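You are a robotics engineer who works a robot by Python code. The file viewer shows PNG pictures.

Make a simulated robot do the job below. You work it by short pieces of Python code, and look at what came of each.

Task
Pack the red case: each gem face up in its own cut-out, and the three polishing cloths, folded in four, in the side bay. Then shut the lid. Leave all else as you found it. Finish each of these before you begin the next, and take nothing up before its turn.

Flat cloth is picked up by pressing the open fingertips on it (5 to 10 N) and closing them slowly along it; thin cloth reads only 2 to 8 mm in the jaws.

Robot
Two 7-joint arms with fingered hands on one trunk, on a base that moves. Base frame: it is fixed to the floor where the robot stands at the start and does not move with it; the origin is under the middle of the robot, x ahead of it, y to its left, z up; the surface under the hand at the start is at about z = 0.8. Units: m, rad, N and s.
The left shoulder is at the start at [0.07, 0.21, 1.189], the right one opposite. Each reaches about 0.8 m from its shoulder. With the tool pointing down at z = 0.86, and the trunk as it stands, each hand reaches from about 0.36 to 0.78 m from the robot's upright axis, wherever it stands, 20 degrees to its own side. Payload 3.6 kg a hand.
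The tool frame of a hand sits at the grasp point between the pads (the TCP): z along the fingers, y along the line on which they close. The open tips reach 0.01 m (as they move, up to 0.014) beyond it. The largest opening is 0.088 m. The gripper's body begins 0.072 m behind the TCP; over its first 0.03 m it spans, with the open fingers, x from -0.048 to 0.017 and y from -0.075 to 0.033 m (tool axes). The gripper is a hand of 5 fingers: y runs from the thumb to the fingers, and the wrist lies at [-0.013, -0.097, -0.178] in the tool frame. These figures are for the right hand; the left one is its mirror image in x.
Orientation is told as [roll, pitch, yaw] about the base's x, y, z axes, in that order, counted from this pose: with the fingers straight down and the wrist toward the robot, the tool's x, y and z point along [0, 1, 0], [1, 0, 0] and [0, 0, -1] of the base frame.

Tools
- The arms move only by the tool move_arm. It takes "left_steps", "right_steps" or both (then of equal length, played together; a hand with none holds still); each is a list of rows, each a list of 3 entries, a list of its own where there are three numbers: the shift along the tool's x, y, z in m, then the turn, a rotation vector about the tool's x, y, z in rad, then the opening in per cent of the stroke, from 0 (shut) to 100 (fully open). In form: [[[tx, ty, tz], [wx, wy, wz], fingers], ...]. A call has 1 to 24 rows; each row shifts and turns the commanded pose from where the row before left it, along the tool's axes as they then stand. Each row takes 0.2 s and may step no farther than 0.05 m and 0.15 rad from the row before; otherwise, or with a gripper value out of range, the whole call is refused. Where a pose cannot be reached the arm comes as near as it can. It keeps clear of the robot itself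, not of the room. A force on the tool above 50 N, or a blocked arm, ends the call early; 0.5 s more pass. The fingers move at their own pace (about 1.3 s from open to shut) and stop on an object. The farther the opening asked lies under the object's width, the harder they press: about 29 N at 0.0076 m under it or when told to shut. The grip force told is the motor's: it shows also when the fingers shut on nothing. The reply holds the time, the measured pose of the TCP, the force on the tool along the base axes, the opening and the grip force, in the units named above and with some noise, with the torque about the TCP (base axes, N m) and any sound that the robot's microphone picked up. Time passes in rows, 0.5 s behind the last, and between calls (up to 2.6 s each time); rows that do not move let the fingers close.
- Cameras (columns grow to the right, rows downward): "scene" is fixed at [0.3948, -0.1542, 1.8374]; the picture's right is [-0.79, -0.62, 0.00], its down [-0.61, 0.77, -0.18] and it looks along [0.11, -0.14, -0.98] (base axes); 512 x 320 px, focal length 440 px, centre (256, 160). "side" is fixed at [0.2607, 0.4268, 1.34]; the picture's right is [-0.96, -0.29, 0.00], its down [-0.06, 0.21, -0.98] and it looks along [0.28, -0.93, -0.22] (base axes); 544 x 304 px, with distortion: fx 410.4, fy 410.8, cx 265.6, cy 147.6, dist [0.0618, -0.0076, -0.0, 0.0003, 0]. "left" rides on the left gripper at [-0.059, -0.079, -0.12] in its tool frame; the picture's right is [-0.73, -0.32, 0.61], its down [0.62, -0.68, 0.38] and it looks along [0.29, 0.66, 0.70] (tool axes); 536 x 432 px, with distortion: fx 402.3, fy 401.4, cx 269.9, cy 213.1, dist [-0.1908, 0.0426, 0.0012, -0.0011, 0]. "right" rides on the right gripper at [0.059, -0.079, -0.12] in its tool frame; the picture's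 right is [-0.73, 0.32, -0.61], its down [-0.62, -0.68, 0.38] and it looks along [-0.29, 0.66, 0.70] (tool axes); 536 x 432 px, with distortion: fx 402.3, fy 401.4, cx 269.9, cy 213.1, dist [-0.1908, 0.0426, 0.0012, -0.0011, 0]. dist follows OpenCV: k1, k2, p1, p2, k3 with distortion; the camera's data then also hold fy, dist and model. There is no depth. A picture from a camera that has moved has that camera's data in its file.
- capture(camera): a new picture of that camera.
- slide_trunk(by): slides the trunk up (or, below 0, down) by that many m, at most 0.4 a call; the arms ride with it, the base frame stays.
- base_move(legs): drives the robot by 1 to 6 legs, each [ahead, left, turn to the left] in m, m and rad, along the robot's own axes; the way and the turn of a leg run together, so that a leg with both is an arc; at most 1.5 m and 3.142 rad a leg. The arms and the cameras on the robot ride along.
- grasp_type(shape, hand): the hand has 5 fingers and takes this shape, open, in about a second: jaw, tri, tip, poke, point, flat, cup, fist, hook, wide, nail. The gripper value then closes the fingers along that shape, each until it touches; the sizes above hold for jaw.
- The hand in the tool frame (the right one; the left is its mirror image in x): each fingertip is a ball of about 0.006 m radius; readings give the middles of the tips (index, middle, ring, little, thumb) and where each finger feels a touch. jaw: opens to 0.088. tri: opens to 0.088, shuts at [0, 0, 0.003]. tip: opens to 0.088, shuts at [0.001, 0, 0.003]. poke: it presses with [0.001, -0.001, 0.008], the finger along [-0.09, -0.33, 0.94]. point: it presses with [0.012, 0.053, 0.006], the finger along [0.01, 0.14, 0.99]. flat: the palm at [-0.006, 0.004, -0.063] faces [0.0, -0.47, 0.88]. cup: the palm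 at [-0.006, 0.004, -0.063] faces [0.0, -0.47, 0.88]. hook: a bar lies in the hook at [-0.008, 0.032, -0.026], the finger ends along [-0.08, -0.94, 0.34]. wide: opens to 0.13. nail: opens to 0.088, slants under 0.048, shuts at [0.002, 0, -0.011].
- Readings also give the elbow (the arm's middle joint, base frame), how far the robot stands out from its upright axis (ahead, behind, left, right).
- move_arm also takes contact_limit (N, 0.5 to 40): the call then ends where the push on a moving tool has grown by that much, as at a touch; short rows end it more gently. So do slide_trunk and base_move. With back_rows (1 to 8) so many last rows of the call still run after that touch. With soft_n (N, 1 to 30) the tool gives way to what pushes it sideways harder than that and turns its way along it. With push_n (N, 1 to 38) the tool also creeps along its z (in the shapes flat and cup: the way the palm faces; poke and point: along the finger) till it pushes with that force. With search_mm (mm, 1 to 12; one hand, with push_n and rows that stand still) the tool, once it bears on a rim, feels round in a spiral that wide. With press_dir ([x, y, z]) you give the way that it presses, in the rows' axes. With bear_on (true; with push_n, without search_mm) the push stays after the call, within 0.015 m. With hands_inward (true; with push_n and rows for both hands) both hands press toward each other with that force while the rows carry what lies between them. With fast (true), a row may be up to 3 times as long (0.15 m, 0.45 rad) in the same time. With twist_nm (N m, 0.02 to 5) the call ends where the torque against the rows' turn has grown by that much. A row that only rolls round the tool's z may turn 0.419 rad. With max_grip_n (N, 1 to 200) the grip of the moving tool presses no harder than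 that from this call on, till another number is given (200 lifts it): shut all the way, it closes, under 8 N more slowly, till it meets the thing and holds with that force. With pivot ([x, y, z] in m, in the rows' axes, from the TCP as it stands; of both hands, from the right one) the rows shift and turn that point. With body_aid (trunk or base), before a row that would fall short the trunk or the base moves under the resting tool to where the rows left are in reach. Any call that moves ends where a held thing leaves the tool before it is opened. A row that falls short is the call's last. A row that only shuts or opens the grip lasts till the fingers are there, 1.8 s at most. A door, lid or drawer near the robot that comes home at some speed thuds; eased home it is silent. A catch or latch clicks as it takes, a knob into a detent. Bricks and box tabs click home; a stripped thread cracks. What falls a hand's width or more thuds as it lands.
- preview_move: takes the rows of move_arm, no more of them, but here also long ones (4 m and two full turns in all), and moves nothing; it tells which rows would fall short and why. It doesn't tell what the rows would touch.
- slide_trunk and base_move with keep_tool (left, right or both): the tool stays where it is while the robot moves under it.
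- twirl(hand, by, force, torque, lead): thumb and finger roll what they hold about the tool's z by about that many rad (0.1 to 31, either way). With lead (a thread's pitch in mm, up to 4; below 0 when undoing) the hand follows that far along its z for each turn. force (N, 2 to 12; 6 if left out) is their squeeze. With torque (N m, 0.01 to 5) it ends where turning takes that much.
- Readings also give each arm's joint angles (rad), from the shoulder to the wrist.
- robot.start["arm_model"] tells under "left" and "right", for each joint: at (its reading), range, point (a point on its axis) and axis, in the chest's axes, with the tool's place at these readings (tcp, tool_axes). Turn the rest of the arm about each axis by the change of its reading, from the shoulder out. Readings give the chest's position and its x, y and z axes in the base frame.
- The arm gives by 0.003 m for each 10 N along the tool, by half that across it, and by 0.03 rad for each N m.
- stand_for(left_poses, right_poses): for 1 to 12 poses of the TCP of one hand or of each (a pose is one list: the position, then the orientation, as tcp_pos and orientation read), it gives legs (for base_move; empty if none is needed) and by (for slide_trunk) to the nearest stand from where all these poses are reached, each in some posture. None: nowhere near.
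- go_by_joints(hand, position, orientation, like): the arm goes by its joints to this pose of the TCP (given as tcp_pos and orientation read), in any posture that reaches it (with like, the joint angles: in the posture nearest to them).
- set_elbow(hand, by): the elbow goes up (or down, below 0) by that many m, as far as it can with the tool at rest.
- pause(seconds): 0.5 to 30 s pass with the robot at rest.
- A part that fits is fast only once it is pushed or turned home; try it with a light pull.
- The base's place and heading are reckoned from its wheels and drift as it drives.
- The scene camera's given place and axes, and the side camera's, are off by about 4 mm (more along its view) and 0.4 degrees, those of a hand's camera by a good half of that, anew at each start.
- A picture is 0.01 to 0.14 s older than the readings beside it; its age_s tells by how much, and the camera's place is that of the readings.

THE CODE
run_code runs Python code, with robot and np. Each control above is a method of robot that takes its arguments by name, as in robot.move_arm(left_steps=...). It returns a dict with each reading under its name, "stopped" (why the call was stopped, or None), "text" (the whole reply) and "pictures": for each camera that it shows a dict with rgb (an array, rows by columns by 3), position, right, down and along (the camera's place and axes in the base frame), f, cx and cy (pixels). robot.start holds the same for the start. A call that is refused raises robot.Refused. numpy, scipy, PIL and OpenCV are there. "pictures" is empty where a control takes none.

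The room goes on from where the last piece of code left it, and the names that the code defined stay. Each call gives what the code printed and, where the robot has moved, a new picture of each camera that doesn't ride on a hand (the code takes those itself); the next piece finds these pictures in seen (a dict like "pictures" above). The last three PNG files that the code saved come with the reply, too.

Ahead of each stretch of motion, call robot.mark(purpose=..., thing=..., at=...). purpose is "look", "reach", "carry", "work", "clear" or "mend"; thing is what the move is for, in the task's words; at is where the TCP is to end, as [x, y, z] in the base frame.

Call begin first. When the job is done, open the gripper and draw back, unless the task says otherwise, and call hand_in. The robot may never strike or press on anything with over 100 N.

Request:
begin()

```text
The code runs in /workdir/runs/start0.
time: 0.0
left_tcp_pos: [0.4864, -0.0268, 1.2525]
left_orientation: [0.002, 0.0, 0.0]
left_force: [0.0, 0.0, 0.0]
left_moment: [0.0, 0.0, 0.0]
left_grip_width: 0.0877
left_gripper_force: 0.2
left_shape: jaw
left_fingertips: [[-0.0054, 0.049, 0.0023], [0.0091, 0.049, 0.0032], [0.0234, 0.0496, 0.0005], [0.0365, 0.0483, -0.0161], [-0.0001, -0.0498, 0.0005]]
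left_joint angles: [2.375, 0.253, -1.77, 1.609, 1.719, -1.408, 1.328]
left_elbow: [0.285, 0.26, 1.404]
right_tcp_pos: [0.3532, -0.3803, 1.2334]
right_orientation: [0.0, 0.0, 0.002]
right_force: [0.0, 0.0, 0.0]
right_moment: [0.0, 0.0, 0.0]
right_grip_width: 0.0877
right_gripper_force: 0.1
right_shape: jaw
right_fingertips: [[0.0056, 0.0488, 0.0019], [-0.009, 0.05, 0.0032], [-0.023, 0.0499, -0.0001], [-0.0364, 0.0477, -0.0162], [0.0005, -0.0495, 0.0009]]
right_joint angles: [0.815, 1.918, -0.161, 2.133, -1.269, 1.408, -2.663]
right_elbow: [0.017, -0.5, 1.279]
trunk travel left (down, up): [-0.725, 0.215]
robot x, y, heading: [0.0011, -0.0014, -0.003]
stands out: [0.55, 0.27, 0.32, 0.58]
chest position: [0.0011, -0.0009, 1.1913]
chest axes: [[1.0, 0.0, -0.001], [0.0, 1.0, 0.0008], [0.001, -0.0008, 1.0]]
at 0 s; pictures: scene, side
```

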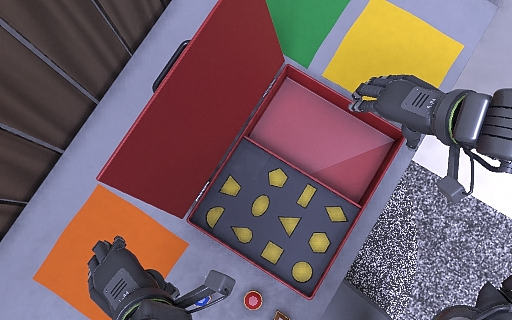

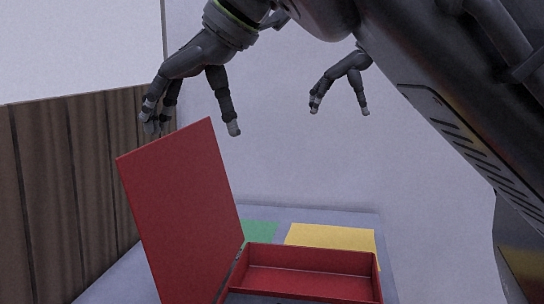

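```python
import numpy as np, cv2, json
from PIL import Image
print(robot.start.keys())
print(robot.start['arm_model'])
print(robot.start['text'])
P={}
for c in ['scene','side','left','right']:
    r=robot.capture(camera=c)
    P[c]=r['pictures'][c]
    print(c,{k:v for k,v in P[c].items() if k!='rgb'})
def save(img,name,s=2):
    im=Image.fromarray(img); im=im.resize((int(im.width*s),int(im.height*s)),Image.LANCZOS); im.save(name)
save(P['scene']['rgb'],'scene.png',3)
save(P['left']['rgb'],'left.png',2)
save(P['right']['rgb'],'right.png',2)
```

```text
dict_keys(['stopped', 'text', 'time', 'left_tcp_pos', 'left_orientation', 'left_force', 'left_moment', 'left_grip_width', 'left_gripper_force', 'left_shape', 'left_fingertips', 'left_joint angles', 'left_elbow', 'right_tcp_pos', 'right_orientation', 'right_force', 'right_moment', 'right_grip_width', 'right_gripper_force', 'right_shape', 'right_fingertips', 'right_joint angles', 'right_elbow', 'trunk travel left (down, up)', 'robot x, y, heading', 'stands out', 'chest position', 'chest axes', 'pictures', 'arm_model'])
{'left': {'at': [2.37539, 0.25342, -1.76889, 1.60954, 1.7195, -1.40831, 1.3282], 'range': [[-1.15192, 2.96706], [-0.40143, 2.56563], [-2.56563, 2.56563], [0.03491, 2.51327], [-2.86234, 2.86234], [-1.41372, 1.41372], [-3.00197, 3.00197]], 'point': [[0.0689, 0.1433, -0.0021], [0.0689, 0.2112, -0.0021], [0.1306, 0.2343, 0.0621], [0.2837, 0.2607, 0.2132], [0.3302, 0.1776, 0.2349], [0.3868, -0.0121, 0.2378], [0.42, -0.0122, 0.1939]], 'axis': [[0.0, -1.0, 0.0008], [-0.7212, 0.0005, 0.6927], [-0.6706, -0.2512, -0.698], [0.6729, 0.19, -0.7149], [-0.2861, 0.9581, -0.0146], [-0.7744, -0.2401, -0.5854], [-0.6032, 0.0009, 0.7976]], 'slides': [False, False, False, False, False, False, False], 'tcp': [0.484, -0.0249, 0.0601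], 'tool_axes': [[0.0006, 1.0, -0.0007], [1.0, -0.0006, 0.0018], [0.0018, -0.0007, -1.0]]}, 'right': {'at': [0.81577, 1.91742, -0.15987, 2.13209, -1.26816, 1.40796, -2.6639], 'range': [[-1.15192, 2.96706], [-0.40143, 2.56563], [-2.56563, 2.56563], [0.03491, 2.51327], [-2.86234, 2.86234], [-1.41372, 1.41372], [-3.00197, 3.00197]], 'point': [[0.0689, -0.1414, -0.0019], [0.0689, -0.2094, -0.0018], [0.0461, -0.2959, 0.0197], [0.0158, -0.4994, 0.0877], [0.096, -0.481, 0.1402], [0.2537, -0.3908, 0.219], [0.2869, -0.3908, 0.1752]], 'axis': [[0.0, -1.0, 0.0008], [-0.6846, -0.0006, -0.7289], [-0.2476, -0.9404, 0.2333], [-0.5679, 0.3359, 0.7514], [0.7963, 0.4551, 0.3984], [-0.368, 0.8873, -0.2781], [0.6028, -0.0001, -0.7979]], 'slides': [False, False, False, False, False, False, False], 'tcp': [0.3508, -0.3783, 0.0413], 'tool_axes': [[-0.0014, 1.0, -0.0011], [1.0, 0.0014, 0.0013], [0.0013, -0.0011, -1.0]]}}
time: 0.0
left_tcp_pos: [0.4864, -0.0268, 1.2525]
left_orientation: [0.002, 0.0, 0.0]
left_force: [0.0, 0.0, 0.0]
left_moment: [0.0, 0.0, 0.0]
left_grip_width: 0.0877
left_gripper_force: 0.2
left_shape: jaw
left_fingertips: [[-0.0054, 0.049, 0.0023], [0.0091, 0.049, 0.0032], [0.0234, 0.0496, 0.0005], [0.0365, 0.0483, -0.0161], [-0.0001, -0.0498, 0.0005]]
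left_joint angles: [2.375, 0.253, -1.77, 1.609, 1.719, -1.408, 1.328]
left_elbow: [0.285, 0.26, 1.404]
right_tcp_pos: [0.3532, -0.3803, 1.2334]
right_orientation: [0.0, 0.0, 0.002]
right_force: [0.0, 0.0, 0.0]
right_moment: [0.0, 0.0, 0.0]
right_grip_width: 0.0877
right_gripper_force: 0.1
right_shape: jaw
right_fingertips: [[0.0056, 0.0488, 0.0019], [-0.009, 0.05, 0.0032], [-0.023, 0.0499, -0.0001], [-0.0364, 0.0477, -0.0162], [0.0005, -0.0495, 0.0009]]
right_joint angles: [0.815, 1.918, -0.161, 2.133, -1.269, 1.408, -2.663]
right_elbow: [0.017, -0.5, 1.279]
trunk travel left (down, up): [-0.725, 0.215]
robot x, y, heading: [0.0011, -0.0014, -0.003]
stands out: [0.55, 0.27, 0.32, 0.58]
chest position: [0.0011, -0.0009, 1.1913]
chest axes: [[1.0, 0.0, -0.001], [0.0, 1.0, 0.0008], [0.001, -0.0008, 1.0]]
scene {'position': array([ 0.3948, -0.1542,  1.8374]), 'right': array([-0.785 , -0.6194,  0.    ]), 'down': array([-0.6096,  0.7725, -0.1777]), 'along': array([ 0.1101, -0.1395, -0.9841]), 'f': 439.6, 'cx': 256.0, 'cy': 160.0, 'age_s': 0.038}
side {'position': array([0.2607, 0.4268, 1.34  ]), 'right': array([-0.9582, -0.2861,  0.    ]), 'down': array([-0.0629,  0.2108, -0.9755]), 'along': array([ 0.2791, -0.9347, -0.22  ]), 'f': 410.4, 'cx': 265.6, 'cy': 147.6, 'fy': 410.8, 'dist': array([ 0.0618, -0.0076, -0.    ,  0.0003,  0.    ]), 'model': 'radial', 'age_s': 0.05}
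left {'position': array([ 0.4067, -0.0854,  1.3727]), 'right': array([-0.3233, -0.7253, -0.6077]), 'down': array([-0.6807,  0.6244, -0.3831]), 'along': array([ 0.6574,  0.2898, -0.6957]), 'f': 402.3, 'cx': 269.9, 'cy': 213.1, 'fy': 401.4, 'dist': array([-0.1908,  0.0426,  0.0012, -0.0011,  0.    ]), 'model': 'radial', 'age_s': 0.027}
right {'position': array([ 0.2735, -0.3212,  1.3525]), 'right': array([ 0.3239, -0.7257,  0.607 ]), 'down': array([-0.6808, -0.6243, -0.3831]), 'along': array([ 0.6569, -0.2891, -0.6963]), 'f': 402.3, 'cx': 269.9, 'cy': 213.1, 'fy': 401.4, 'dist': array([-0.1908,  0.0426,  0.0012, -0.0011,  0.    ]), 'model': 'radial', 'age_s': 0.041}
at 0 s; pictures: scene.png, left.png, right.png
```

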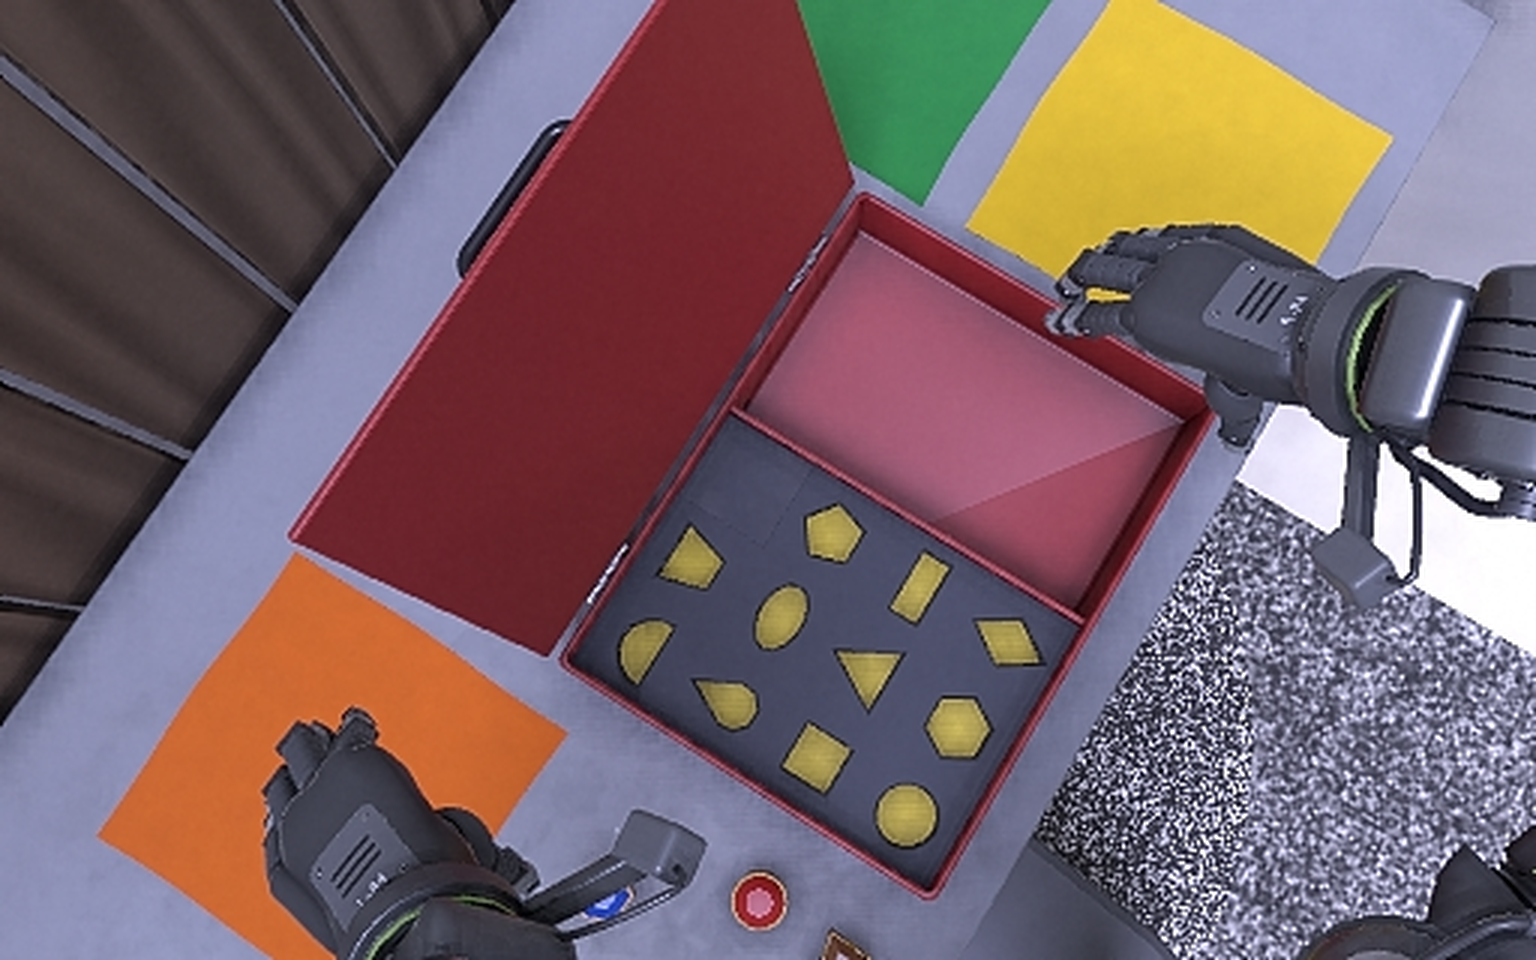

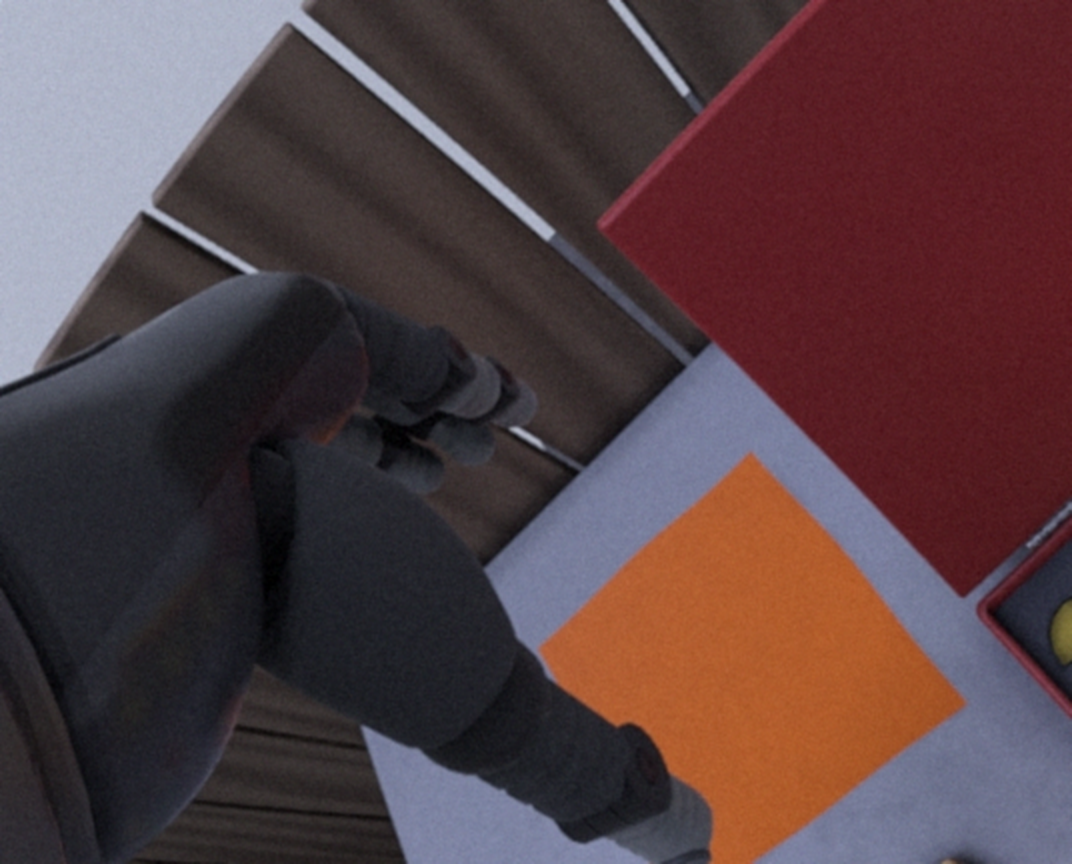

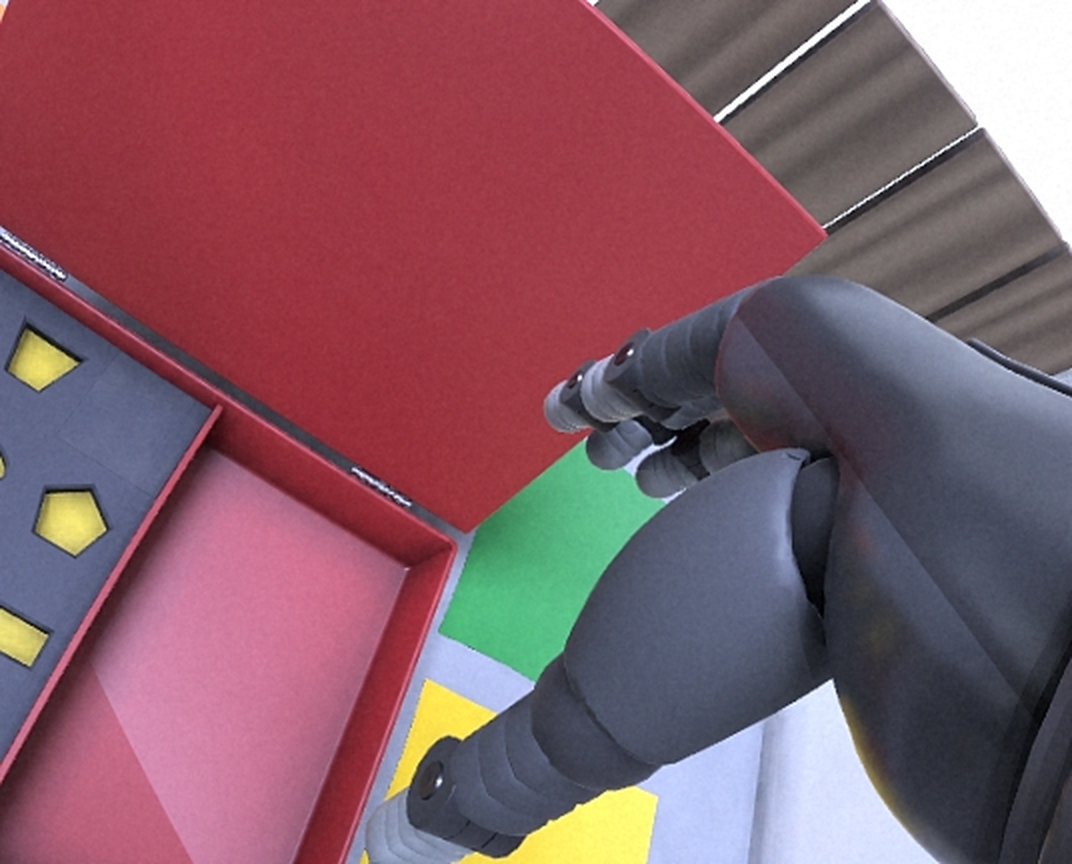

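```python
from scipy.spatial.transform import Rotation as Rot
def camK(p):
    K=np.array([[p['f'],0,p['cx']],[0,p.get('fy',p['f']),p['cy']],[0,0,1.]])
    d=np.array(p.get('dist',np.zeros(5)),float)
    R=np.array([p['right'],p['down'],p['along']],float)
    U,_,Vt=np.linalg.svd(R); R=U@Vt
    return K,d,R,np.array(p['position'],float)
def proj(p,X):
    K,d,R,c=camK(p); X=np.atleast_2d(np.array(X,float))
    Y=(X-c)@R.T
    x=Y[:,0]/Y[:,2]; y=Y[:,1]/Y[:,2]; r2=x*x+y*y
    k1,k2,p1,p2,k3=d
    rad=1+k1*r2+k2*r2*r2+k3*r2**3
    xd=x*rad+2*p1*x*y+p2*(r2+2*x*x); yd=y*rad+p1*(r2+2*y*y)+2*p2*x*y
    uv=np.c_[K[0,0]*xd+K[0,2],K[1,1]*yd+K[1,2]]
    uv[(Y[:,2]<=0.01)|(r2>2.5)]=-1e4
    return uv
def ray(p,uv):
    K,d,R,c=camK(p); uv=np.atleast_2d(np.array(uv,float))
    n=cv2.undistortPointsIter(uv.reshape(-1,1,2),K,d,None,None,(3,100,1e-10)).reshape(-1,2)
    D=np.c_[n,np.ones(len(n))]@R
    return c,D/np.linalg.norm(D,axis=1,keepdims=True)
def onz(p,uv,z):
    c,D=ray(p,uv); t=(z-c[2])/D[:,2]; return c+D*t[:,None]
def tri(obs):
    A=np.zeros((3,3));b=np.zeros(3)
    for p,uv in obs:
        c,D=ray(p,uv); D=D[0]; M=np.eye(3)-np.outer(D,D); A+=M; b+=M@c
    X=np.linalg.solve(A,b)
    return X,[np.round(proj(p,X)[0]-np.array(uv),1) for p,uv in obs]
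def ortho(p,z,xr,yr,res=0.001,grid=0.05,interp=cv2.INTER_CUBIC):
    # picture: up = +x, left = +y
    xs=np.arange(xr[1],xr[0],-res); ys=np.arange(yr[1],yr[0],-res)
    XX,YY=np.meshgrid(xs,ys,indexing='ij')
    uv=proj(p,np.c_[XX.ravel(),YY.ravel(),np.full(XX.size,z)]).reshape(len(xs),len(ys),2).astype(np.float32)
    im=cv2.remap(p['rgb'],uv[...,0],uv[...,1],interp)
    im=np.ascontiguousarray(im)
    if grid:
        for x in np.arange(np.ceil(xr[0]/grid)*grid,xr[1],grid):
            r=int(round((xr[1]-x)/res)); cv2.line(im,(0,r),(12,r),(255,255,255),1); cv2.putText(im,'%.3g'%round(x,3),(14,r+4),0,0.4,(255,255,255),1)
            for y in np.arange(np.ceil(yr[0]/grid)*grid,yr[1],grid):
                c=int(round((yr[1]-y)/res)); cv2.drawMarker(im,(c,r),(255,255,255),cv2.MARKER_CROSS,5,1)
        for y in np.arange(np.ceil(yr[0]/grid)*grid,yr[1],grid):
            c=int(round((yr[1]-y)/res)); cv2.putText(im,'%.3g'%round(y,3),(c-14,12),0,0.4,(255,255,255),1)
    return im
save(ortho(P['scene'],0.8,(0.1,0.95),(-0.85,0.4)),'o.png',1)
save(P['side']['rgb'],'side.png',2.5)
S=P['scene'];Rr=P['right'];L=P['left'];SD=P['side']
print('case back right top',tri([(S,(865/3-.33,193/3-.33)),(Rr,(457/2,543/2)),(SD,(246,242))]))
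print('lid top right',tri([(Rr,(828/2,235/2)),(SD,(209,116))]))
print('lid top left',tri([(S,(289/3,538/3)),(L,(598/2,226/2)),(SD,(115,159))]))
print('orange',tri([(S,(567/3,735/3)),(L,(966/2,706/2))]),tri([(S,(298/3,552/3)),(L,(752/2,452/2))]))
print('yellow',tri([(S,(967/3,229/3)),(Rr,(427/2,679/2))]))
print('green',tri([(S,(924/3,205/3)),(Rr,(439/2,632/2))]))
print('case back left top',tri([(S,(560/3,660/3)),(L,(977/2,609/2))]))
```

```text
case back right top (array([ 0.58963663, -0.51077074,  0.86368949]), [array([-3. ,  1.5]), array([3.7, 1.5]), array([1.6, 0.2])])
lid top right (array([ 0.68096057, -0.49527187,  1.19218209]), [array([ 0.8, -0.7]), array([0.2, 0.4])])
lid top left (array([ 0.63586573, -0.06936801,  1.19050629]), [array([-3.5,  3.3]), array([ 6. , -6.6]), array([1. , 0.7])])
orange (array([ 0.51397949, -0.03737957,  0.76418282]), [array([-2.3,  2. ]), array([ 4.7, -2. ])]) (array([ 0.76680868, -0.01732757,  0.80077352]), [array([-2.3,  2.7]), array([ 3.9, -2.9])])
yellow (array([ 0.51251083, -0.56276792,  0.80012987]), [array([-1.6,  1.8]), array([3.2, 1.9])])
green (array([ 0.55317092, -0.55705047,  0.79784528]), [array([-1.8,  2.3]), array([3.8, 2.1])])
case back left top (array([ 0.55003683, -0.08322816,  0.81774831]), [array([-2.8,  1.5]), array([ 5.5, -1.2])])
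at 0 s; pictures: o.png, side.png
```

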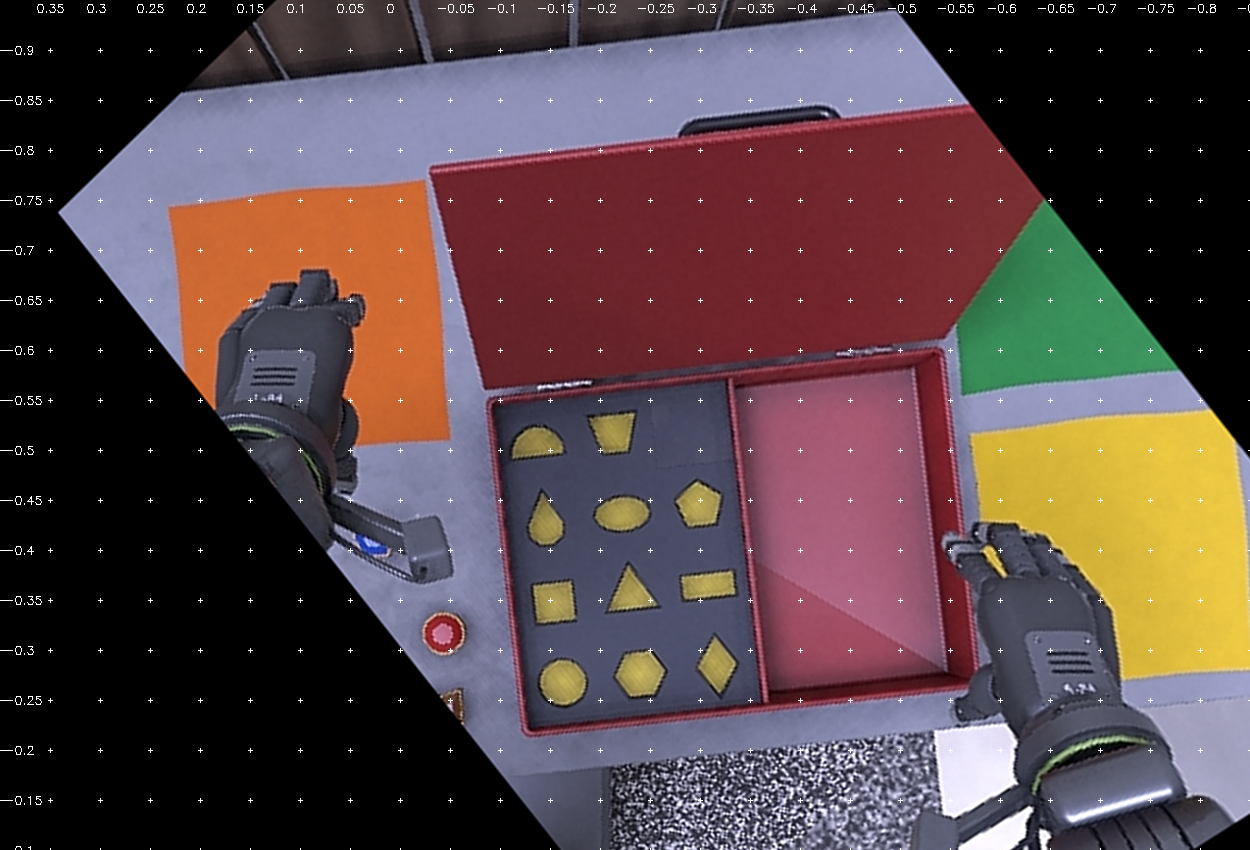

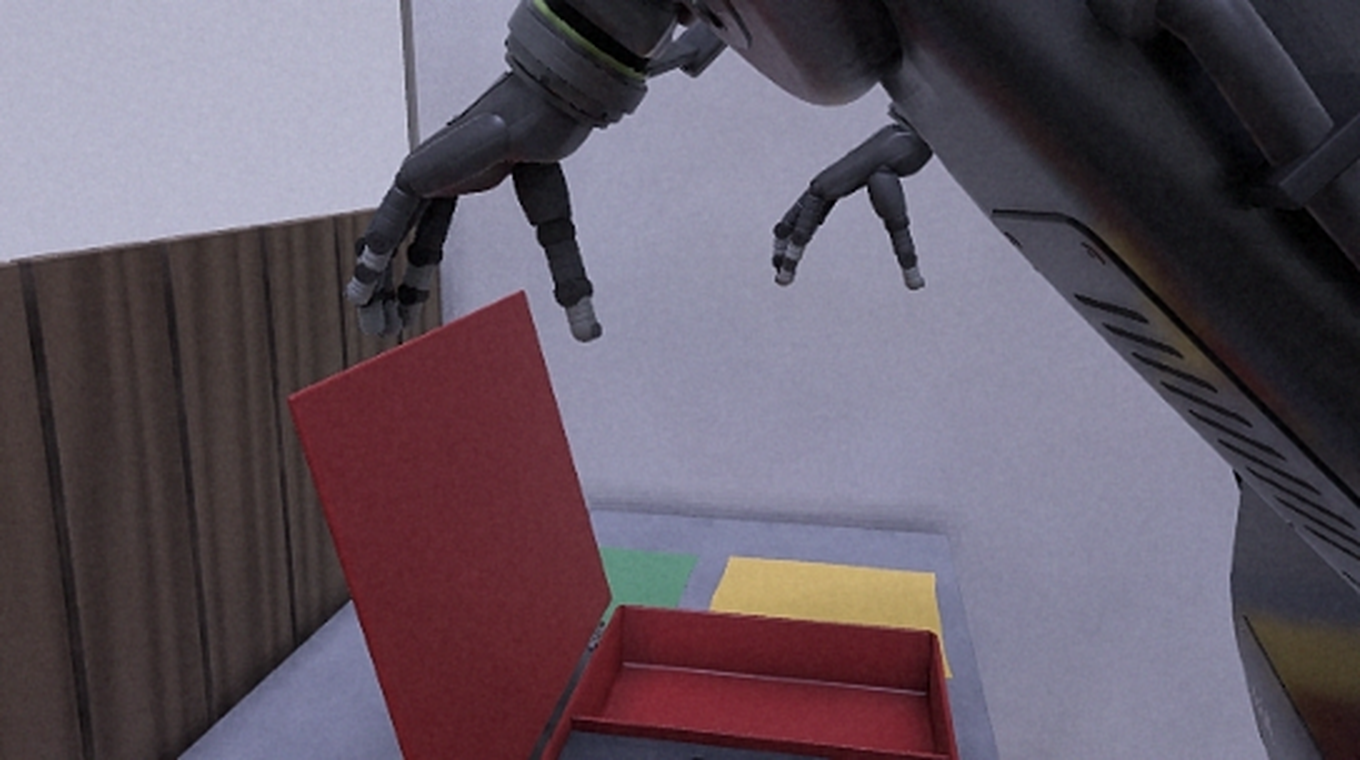

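```python
from scipy.optimize import least_squares
AM=robot.start['arm_model']
R0=np.array([[0,1,0],[1,0,0],[0,0,-1.]]).T
def rpy2R(o): return Rot.from_euler('xyz',o).as_matrix()@R0
def R2rpy(R): return Rot.from_matrix(R@R0.T).as_euler('xyz')
def rotm(a,t):
    K=np.array([[0,-a[2],a[1]],[a[2],0,-a[0]],[-a[1],a[0],0]]); return np.eye(3)+np.sin(t)*K+(1-np.cos(t))*K@K
MOD={}
for h in ['left','right']:
    m=AM[h]; ax=np.array(m['axis']); ax/=np.linalg.norm(ax,axis=1,keepdims=True)
    T=np.array(m['tool_axes']).T; U,_,Vt=np.linalg.svd(T)
    MOD[h]=dict(at=np.array(m['at']),rng=np.array(m['range']),pt=np.array(m['point']),ax=ax,tcp=np.array(m['tcp']),T=U@Vt)
def fk(h,q,full=False):
    m=MOD[h]; R=np.eye(3); t=np.zeros(3); pts=[];axs=[]
    for i in range(7):
        pts.append(R@m['pt'][i]+t); axs.append(R@m['ax'][i])
        Ri=rotm(m['ax'][i],q[i]-m['at'][i]); ti=m['pt'][i]-Ri@m['pt'][i]
        t=R@ti+t; R=R@Ri
    p=R@m['tcp']+t; RT=R@m['T']
    return (p,RT,np.array(pts),np.array(axs)) if full else (p,RT)
def ik(h,p,R,q0,it=60,margin=0.03):
    m=MOD[h]; lo=m['rng'][:,0]+margin; hi=m['rng'][:,1]-margin; q=np.clip(np.array(q0,float),lo,hi)
    for k in range(it):
        pp,RR,pts,axs=fk(h,q,True)
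        E=R@RR.T; w=cv2.Rodrigues(E)[0].ravel()
        e=np.r_[p-pp,0.3*w]
        if np.linalg.norm(e)<3e-4: return q,True
        J=np.vstack([np.cross(axs,pp-pts).T,0.3*axs.T])
        act=np.ones(7)
        for _ in range(3):
            Ja=J*act; dq=Ja.T@np.linalg.solve(Ja@Ja.T+1e-4*np.eye(6),e)
            bad=((q<=lo+1e-9)&(dq<0))|((q>=hi-1e-9)&(dq>0))
            if not bad.any(): break
            act[bad]=0
        s=np.abs(dq).max()
        if s>0.3: dq*=0.3/s
        q=np.clip(q+dq,lo,hi)
    return q,False
q0={'left':np.array(robot.start['left_joint angles']),'right':np.array(robot.start['right_joint angles'])}
print(fk('left',q0['left']))
import time
t=time.time()
def yawrange(h,p,qs,y0):
    q,ok=ik(h,p,rpy2R([0,0,y0]),qs,150)
    if not ok: return None
    out=[]
    for s in (-1,1):
        qq=q.copy(); y=y0
        while abs(y-y0)<3.5:
            q2,ok=ik(h,p,rpy2R([0,0,y+s*0.15]),qq,25)
            if not ok: break
            qq=q2;y+=s*0.15
        out.append(int(np.degrees(y)))
    return out
qn,ok=ik('left',np.array([0.5,0.15,-0.37]),rpy2R([0,0,-0.3]),[0.5,0.5,0,1.2,0,0,0],200);print(qn,ok,fk('left',qn,True)[2][3])
qq=q0['left'].copy()
for z in np.linspace(0.06,-0.37,20):
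    qq,ok=ik('left',np.array([0.5,0.0,z]),rpy2R([0,0,0]),qq)
print(qq,ok,fk('left',qq,True)[2][3])
for zrel in (-0.37,-0.47):
  print('z',zrel)
  for x in (0.35,0.45,0.55,0.65):
    print(x,[ (y,yawrange('left',np.array([x,y,zrel]),qq,-0.4)) for y in (0.45,0.3,0.15,0,-0.15,-0.3)])
print(time.time()-t)
```

```text
(array([ 0.48437568, -0.02477073,  0.059753  ]), array([[ 6.50586004e-05,  9.99998399e-01,  1.78800420e-03],
       [ 9.99999998e-01, -6.50738547e-05,  8.47328267e-06],
       [ 8.58962144e-06,  1.78800364e-03, -9.99998401e-01]]))
[ 0.22004913  0.36757105 -0.36760031  1.9155314   0.33469309 -1.32757862
  0.18324112] True [ 0.15893861  0.31142503 -0.2793093 ]
[ 1.64512877  0.13278214 -2.30286039  1.72793283  0.74681772 -1.01925663
  2.06612217] True [0.37644491 0.23039546 0.00157625]
z -0.37
0.35 [(0.45, [-151, 71]), (0.3, [-229, 37]), (0.15, [-229, 2]), (0, [-229, 37]), (-0.15, [-177, 2]), (-0.3, None)]
0.45 [(0.45, [-108, 131]), (0.3, [-177, 105]), (0.15, [-220, 80]), (0, [-177, 97]), (-0.15, [-65, 20]), (-0.3, None)]
0.55 [(0.45, [-65, 123]), (0.3, [-108, 114]), (0.15, [-126, 97]), (0, [-126, 71]), (-0.15, [-91, 20]), (-0.3, None)]
0.65 [(0.45, None), (0.3, [-57, 88]), (0.15, [-74, 71]), (0, [-65, 37]), (-0.15, None), (-0.3, None)]
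z -0.47
0.35 [(0.45, [-229, 123]), (0.3, [-229, 63]), (0.15, [-229, 11]), (0, [-229, 37]), (-0.15, [-160, 2]), (-0.3, None)]
0.45 [(0.45, [-91, 157]), (0.3, [-229, 105]), (0.15, [-229, 80]), (0, [-160, 88]), (-0.15, [-117, 20]), (-0.3, None)]
0.55 [(0.45, [-40, 105]), (0.3, [-83, 114]), (0.15, [-108, 97]), (0, [-100, 63]), (-0.15, [-65, -5]), (-0.3, None)]
0.65 [(0.45, None), (0.3, [-22, -14]), (0.15, [-40, 45]), (0, [-22, 2]), (-0.15, None), (-0.3, None)]
1.8060221672058105
at 0 s; pictures: none, as the robot has not moved
```

```python
a=ortho(L,0.8,(0.1,0.95),(-0.85,0.6),res=0.002,grid=0.1); b=ortho(Rr,0.8,(0.1,0.95),(-0.85,0.6),res=0.002,grid=0.1)
save(np.vstack([a,b]),'o.png',1.3)
save(S['rgb'][255:320,180:310],'z.png',10)
print(robot.stand_for(left_poses=[[0.25,0.2,0.82,0,0,0],[0.45,0.25,0.82,0,0,0],[0.25,-0.05,0.82,0,0,0],[0.28,-0.3,0.85,0,0,-0.5],[0.44,-0.29,0.85,0,0,-0.5],[0.5,-0.2,0.85,0,0,-0.5]]))
```

```text
{'stopped': None, 'text': 'legs: [[0.075, -0.15, 0.0]]\nby: 0.1', 'legs': [[0.075, -0.15, 0.0]], 'by': 0.1, 'pictures': {}}
at 0 s; pictures: scene, side, o.png, z.png
```

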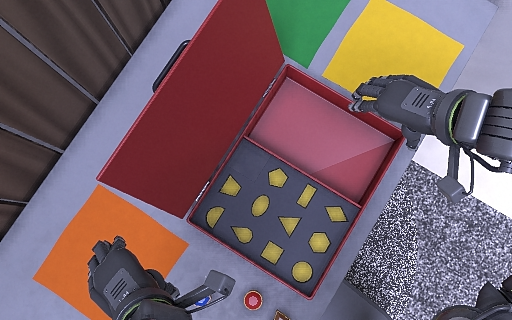

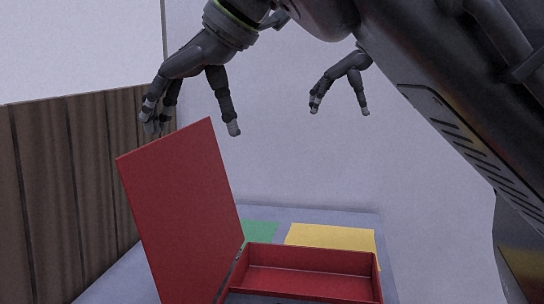

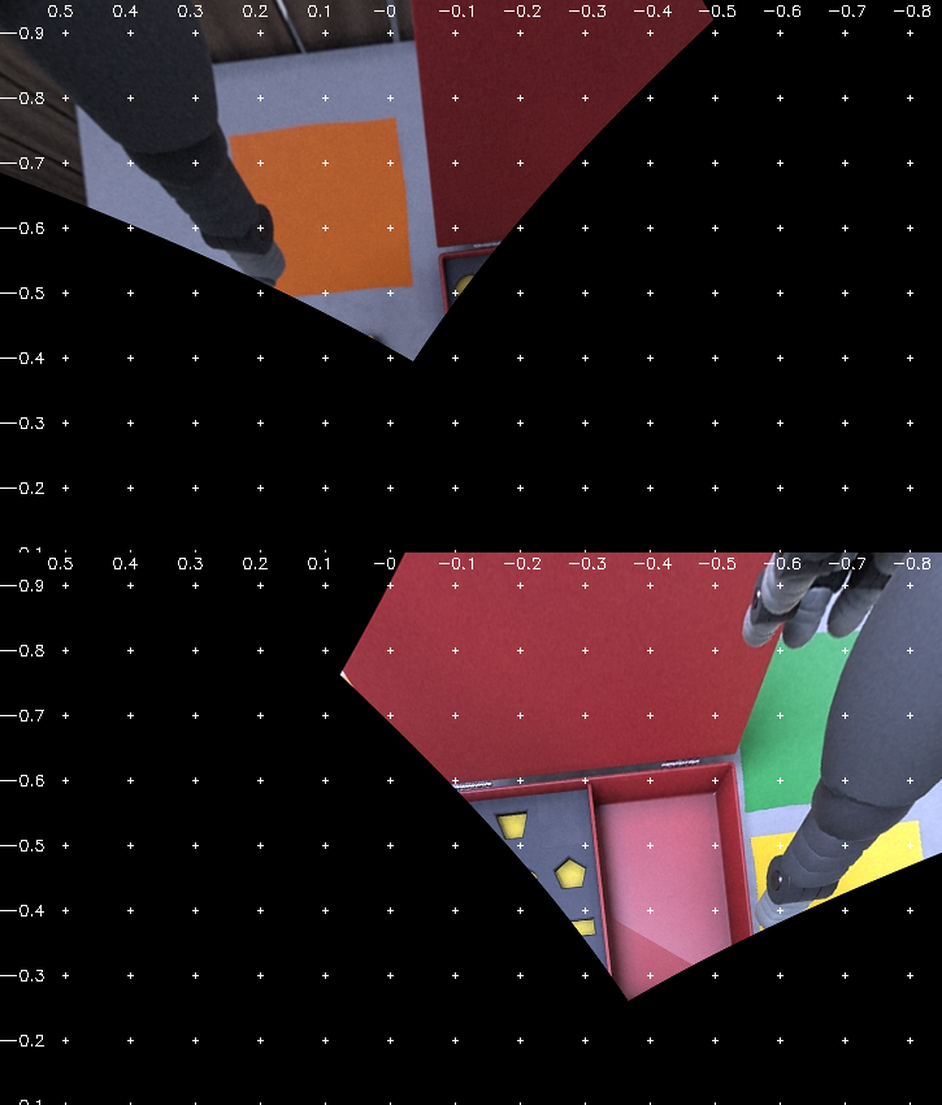

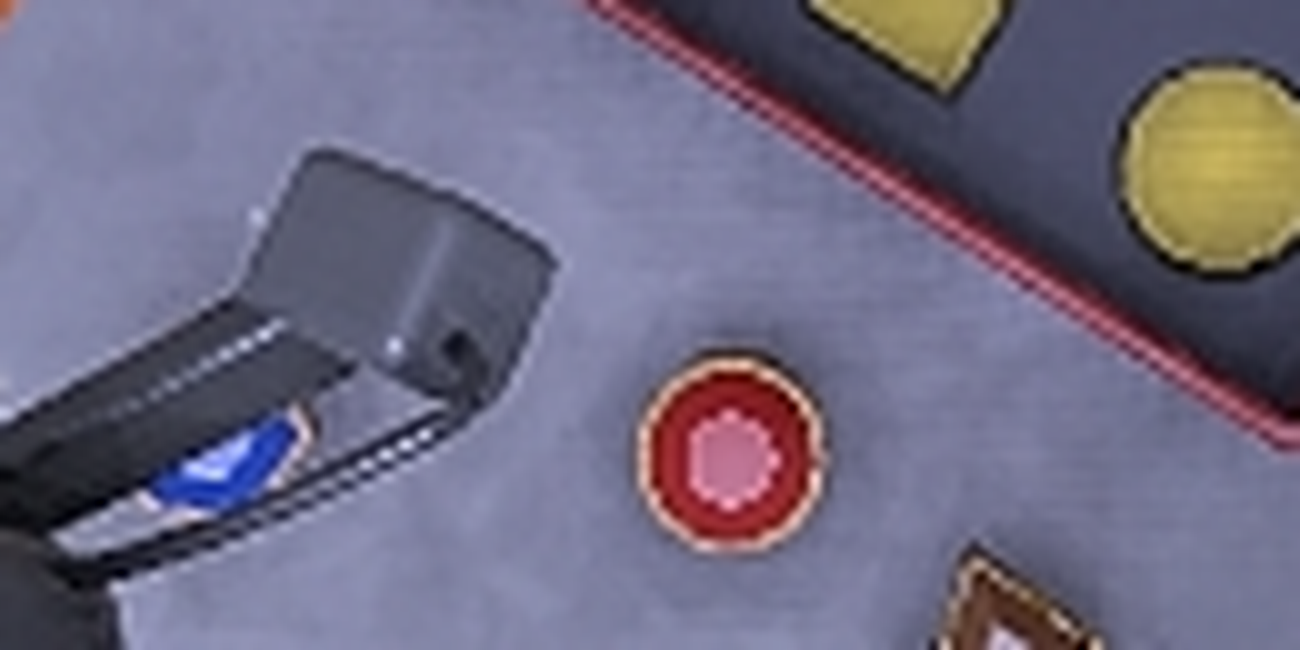

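```python
ST=dict(robot.start)
def upd(r):
    for k,v in r.items():
        if k not in ('pictures','text','stopped'): ST[k]=v
    return r
def cur(h): return np.array(ST[h+'_tcp_pos'],float), rpy2R(ST[h+'_orientation'])
CMD={h:cur(h) for h in ('left','right')}
def row(A,B,g):
    return [list(map(float,A[1].T@(B[0]-A[0]))), list(map(float,Rot.from_matrix(A[1].T@B[1]).as_rotvec())), float(g)]
def pose(p,yaw=0,pitch=0,roll=0): return (np.array(p,float), rpy2R(np.radians([roll,pitch,yaw])))
def prev(h,poses,g=100,start=None):
    A=start or CMD[h]; rows=[]
    for B in poses: rows.append(row(A,B,g)); A=B
    return robot.preview_move(**{h+'_steps':rows})
r=prev('left',[pose([0.5,0.0,0.85],0)]+[pose([0.5,0,0.85],-y) for y in range(15,200,15)])
print(r)
r=prev('left',[pose([0.5,0.0,0.85],0)]+[pose([0.5,0,0.85],y) for y in range(15,200,15)])
print(r)
```

```text
{'stopped': None, 'text': 'left hand would fall short: row 12, 13, 14 (row 12: joint 3, 6 at its end (1 is at the shoulder); short by 0.002 m and 0.07 rad; no clear posture reaches the last pose from here; it does with the base 0.1 m ahead and 0.0 to the left; it does with the tool turned by [-0.07, -0.244, 0.0] rad about the base axes; with body_aid the robot looks for a place from which the rows are in reach)\nleft fingertips at the last pose, as now bent (base frame): [[0.453, 0.018, 0.847], [0.449, 0.004, 0.846], [0.445, -0.009, 0.849], [0.443, -0.022, 0.865], [0.547, -0.013, 0.848]]', 'left hand would fall short': 'row 12, 13, 14 (row 12: joint 3, 6 at its end (1 is at the shoulder); short by 0.002 m and 0.07 rad; no clear posture reaches the last pose from here; it does with the base 0.1 m ahead and 0.0 to the left; it does with the tool turned by [-0.07, -0.244, 0.0] rad about the base axes; with body_aid the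 robot looks for a place from which the rows are in reach)', 'left fingertips at the last pose, as now bent (base frame)': [[0.453, 0.018, 0.847], [0.449, 0.004, 0.846], [0.445, -0.009, 0.849], [0.443, -0.022, 0.865], [0.547, -0.013, 0.848]], 'pictures': {}}
{'stopped': None, 'text': 'left hand would fall short: row 8, 9, 10, 11, 12, 13, 14 (row 8: joint 3, 6 at its end (1 is at the shoulder); short by 0.001 m and 0.192 rad; no clear posture reaches the last pose from here; it does with the base 0.1 m ahead and 0.0 to the left; it does with the tool turned by [0.07, -0.244, 0.0] rad about the base axes; with body_aid the robot looks for a place from which the rows are in reach)\nleft fingertips at the last pose, as now bent (base frame): [[0.451, -0.008, 0.847], [0.453, -0.021, 0.846], [0.457, -0.035, 0.849], [0.462, -0.047, 0.865], [0.547, 0.013, 0.848]]', 'left hand would fall short': 'row 8, 9, 10, 11, 12, 13, 14 (row 8: joint 3, 6 at its end (1 is at the shoulder); short by 0.001 m and 0.192 rad; no clear posture reaches the last pose from here; it does with the base 0.1 m ahead and 0.0 to the left; it does with the tool turned by [0.07, -0.244, 0.0] rad about the base axes; with body_aid the robot looks for a place from which the rows are in reach)', 'left fingertips at the last pose, as now bent (base frame)': [[0.451, -0.008, 0.847], [0.453, -0.021, 0.846], [0.457, -0.035, 0.849], [0.462, -0.047, 0.865], [0.547, 0.013, 0.848]], 'pictures': {}}
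at 0 s; pictures: scene, side
```

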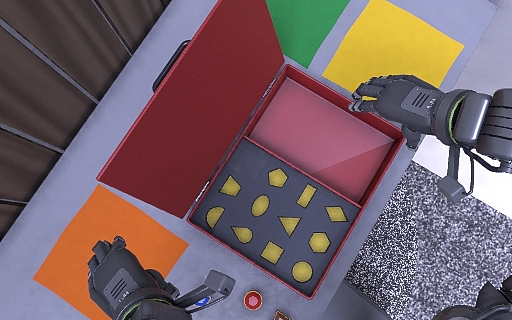

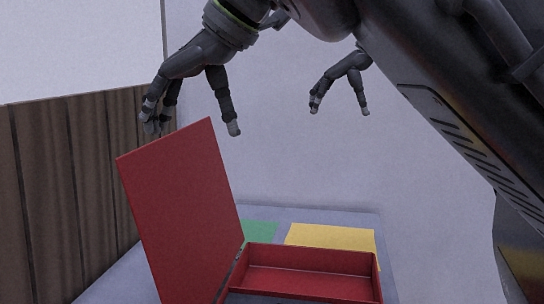

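```python
import re
def firstshort(r,h='left'):
    s=r.get(h+' hand would fall short')
    if not s: return None,''
    m=re.match(r'row (\d+)',s); why=re.search(r'\(row \d+: ([^;]*)',s)
    return int(m.group(1)), (why.group(1) if why else s)[:28]
def yr(h,p,y0=-30):
    out=[]
    for s in (-1,1):
        ys=[y0+s*12*k for k in range(0,18)]
        r=prev(h,[pose([0.5,0.1,0.95],y0)]+[pose(p,y) for y in ys])
        n,w=firstshort(r,h)
        out.append((ys[-1] if n is None else (ys[n-3] if n>2 else None),w[:12]))
    return out
t=time.time()
for x in (0.33,0.4,0.48,0.56,0.63):
    for y in (0.5,0.35,0.2,0.05,-0.05,-0.15):
        print(x,y,yr('left',[x,y,0.84]))
print(time.time()-t)
```

```text
0.33 0.5 [(-126, 'joint 3, 6 a'), (78, 'joint 6 at i')]
0.33 0.35 [(-210, 'joint 3, 6 a'), (42, 'joint 3, 6 a')]
0.33 0.2 [(-234, ''), (-18, 'joint 4 at i')]
0.33 0.05 [(-90, 'joint 3 at i'), (30, 'joint 6, 7 a')]
0.33 -0.05 [(-234, ''), (42, 'joint 2, 6, ')]
0.33 -0.15 [(-186, 'joint 2, 6 a'), (6, 'joint 2, 6 a')]
0.4 0.5 [(-114, 'joint 3, 6 a'), (126, 'joint 3, 6 a')]
0.4 0.35 [(-210, 'joint 3, 6, '), (102, 'joint 3, 6, ')]
0.4 0.2 [(-234, ''), (66, 'joint 6, 7 a')]
0.4 0.05 [(-234, ''), (66, 'joint 6, 7 a')]
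0.4 -0.05 [(-222, 'joint 2, 3, '), (78, 'joint 2, 6, ')]
0.4 -0.15 [(-174, 'joint 2, 6 a'), (18, 'joint 2, 6 a')]
0.48 0.5 [(-78, 'joint 5, 6 a'), (138, 'joint 3, 6 a')]
0.48 0.35 [(-138, 'joint 3, 6 a'), (138, 'joint 3, 6, ')]
0.48 0.2 [(-210, 'joint 3, 6, '), (114, 'joint 3, 7 a')]
0.48 0.05 [(-174, 'joint 3, 6 a'), (114, 'joint 3, 6, ')]
0.48 -0.05 [(-162, 'joint 3, 6 a'), (78, 'joint 2, 6 a')]
0.48 -0.15 [(-138, 'joint 2, 6 a'), (30, 'joint 2, 6 a')]
0.56 0.5 [(-54, 'the arm is s'), (126, 'joint 3, 6 a')]
0.56 0.35 [(-102, 'joint 5, 6 a'), (126, 'joint 3, 6 a')]
0.56 0.2 [(-126, 'joint 5, 6 a'), (114, 'joint 3, 6 a')]
0.56 0.05 [(-126, 'joint 5, 6 a'), (90, 'joint 3, 6 a')]
0.56 -0.05 [(-114, 'joint 6 at i'), (66, 'joint 2, 6 a')]
0.56 -0.15 [(-90, 'joint 2 at i'), (18, 'the arm woul')]
0.63 0.5 [(None, 'the arm is s'), (None, 'the arm is s')]
0.63 0.35 [(-66, 'the arm is s'), (102, 'joint 3, 6 a')]
0.63 0.2 [(-90, 'joint 6 at i'), (90, 'joint 3, 6 a')]
0.63 0.05 [(-90, 'the arm is s'), (66, 'joint 2, 3, ')]
0.63 -0.05 [(-78, 'the arm is s'), (42, 'the arm woul')]
0.63 -0.15 [(-42, 'the arm woul'), (-6, 'the arm woul')]
58.850255489349365
at 0 s; pictures: scene, side
```

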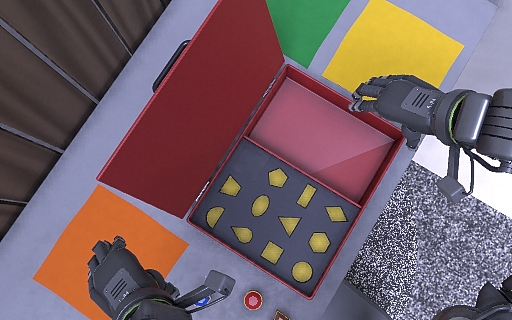

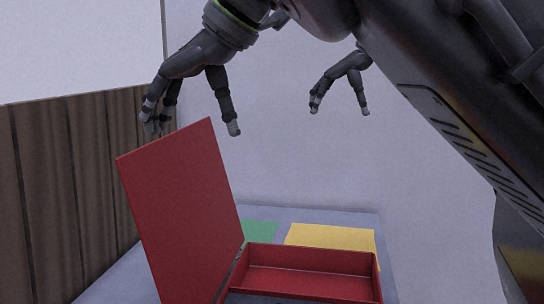

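```python
def cap(c,n=1):
    ps=[upd(robot.capture(camera=c))['pictures'][c] for _ in range(n)]
    p=dict(ps[-1])
    if n>1:
        p['rgb']=np.clip(np.mean([q['rgb'].astype(float) for q in ps],0)+0.5,0,255).astype(np.uint8)
        for k in ('position','right','down','along'): p[k]=np.mean([q[k] for q in ps],0)
    if c in ('left','right'): p['tool']=cur(c)
    return p
S0=cap('scene',6); SD0=cap('side',4); R0p=cap('right',4); L0p=cap('left',4)
robot.mark(purpose='reach',thing='gems',at=[0.366,-0.187,1.25])
r=upd(robot.base_move(legs=[[-0.12,-0.16,0.0]]))
print(r['text'])
L1=cap('left',3); R1=cap('right',3)
save(L1['rgb'],'left.png',2); save(R1['rgb'],'right.png',2)
```

```text
time: 2.0
left_tcp_pos: [0.3708, -0.1845, 1.2537]
left_orientation: [0.003, 0.0, -0.002]
left_force: [0.0, 0.1, -0.1]
left_moment: [-0.02, 0.01, -0.02]
left_grip_width: 0.0877
left_gripper_force: 0.0
left_shape: jaw
left_fingertips: [[-0.0054, 0.049, 0.0023], [0.0091, 0.049, 0.0032], [0.0234, 0.0496, 0.0005], [0.0365, 0.0483, -0.0161], [-0.0001, -0.0498, 0.0005]]
left_joint angles: [2.375, 0.251, -1.768, 1.606, 1.721, -1.412, 1.325]
left_elbow: [0.17, 0.1029, 1.405]
right_tcp_pos: [0.2375, -0.5378, 1.2341]
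right_orientation: [0.002, 0.002, 0.002]
right_force: [-0.4, -0.9, 0.3]
right_moment: [0.11, -0.02, 0.02]
right_grip_width: 0.0877
right_gripper_force: 0.1
right_shape: jaw
right_fingertips: [[0.0056, 0.0488, 0.0019], [-0.009, 0.05, 0.0032], [-0.023, 0.0499, -0.0001], [-0.0364, 0.0477, -0.0162], [0.0005, -0.0495, 0.0009]]
right_joint angles: [0.812, 1.916, -0.154, 2.129, -1.265, 1.41, -2.665]
right_elbow: [-0.098, -0.657, 1.279]
trunk travel left (down, up): [-0.725, 0.215]
robot x, y, heading: [-0.1145, -0.1562, -0.001]
stands out: [0.55, 0.27, 0.32, 0.58]
chest position: [-0.1143, -0.1583, 1.1913]
chest axes: [[1.0, -0.0001, -0.0004], [0.0001, 1.0, 0.0019], [0.0004, -0.0019, 1.0]]
at 2 s; pictures: scene, side, left.png, right.png
```

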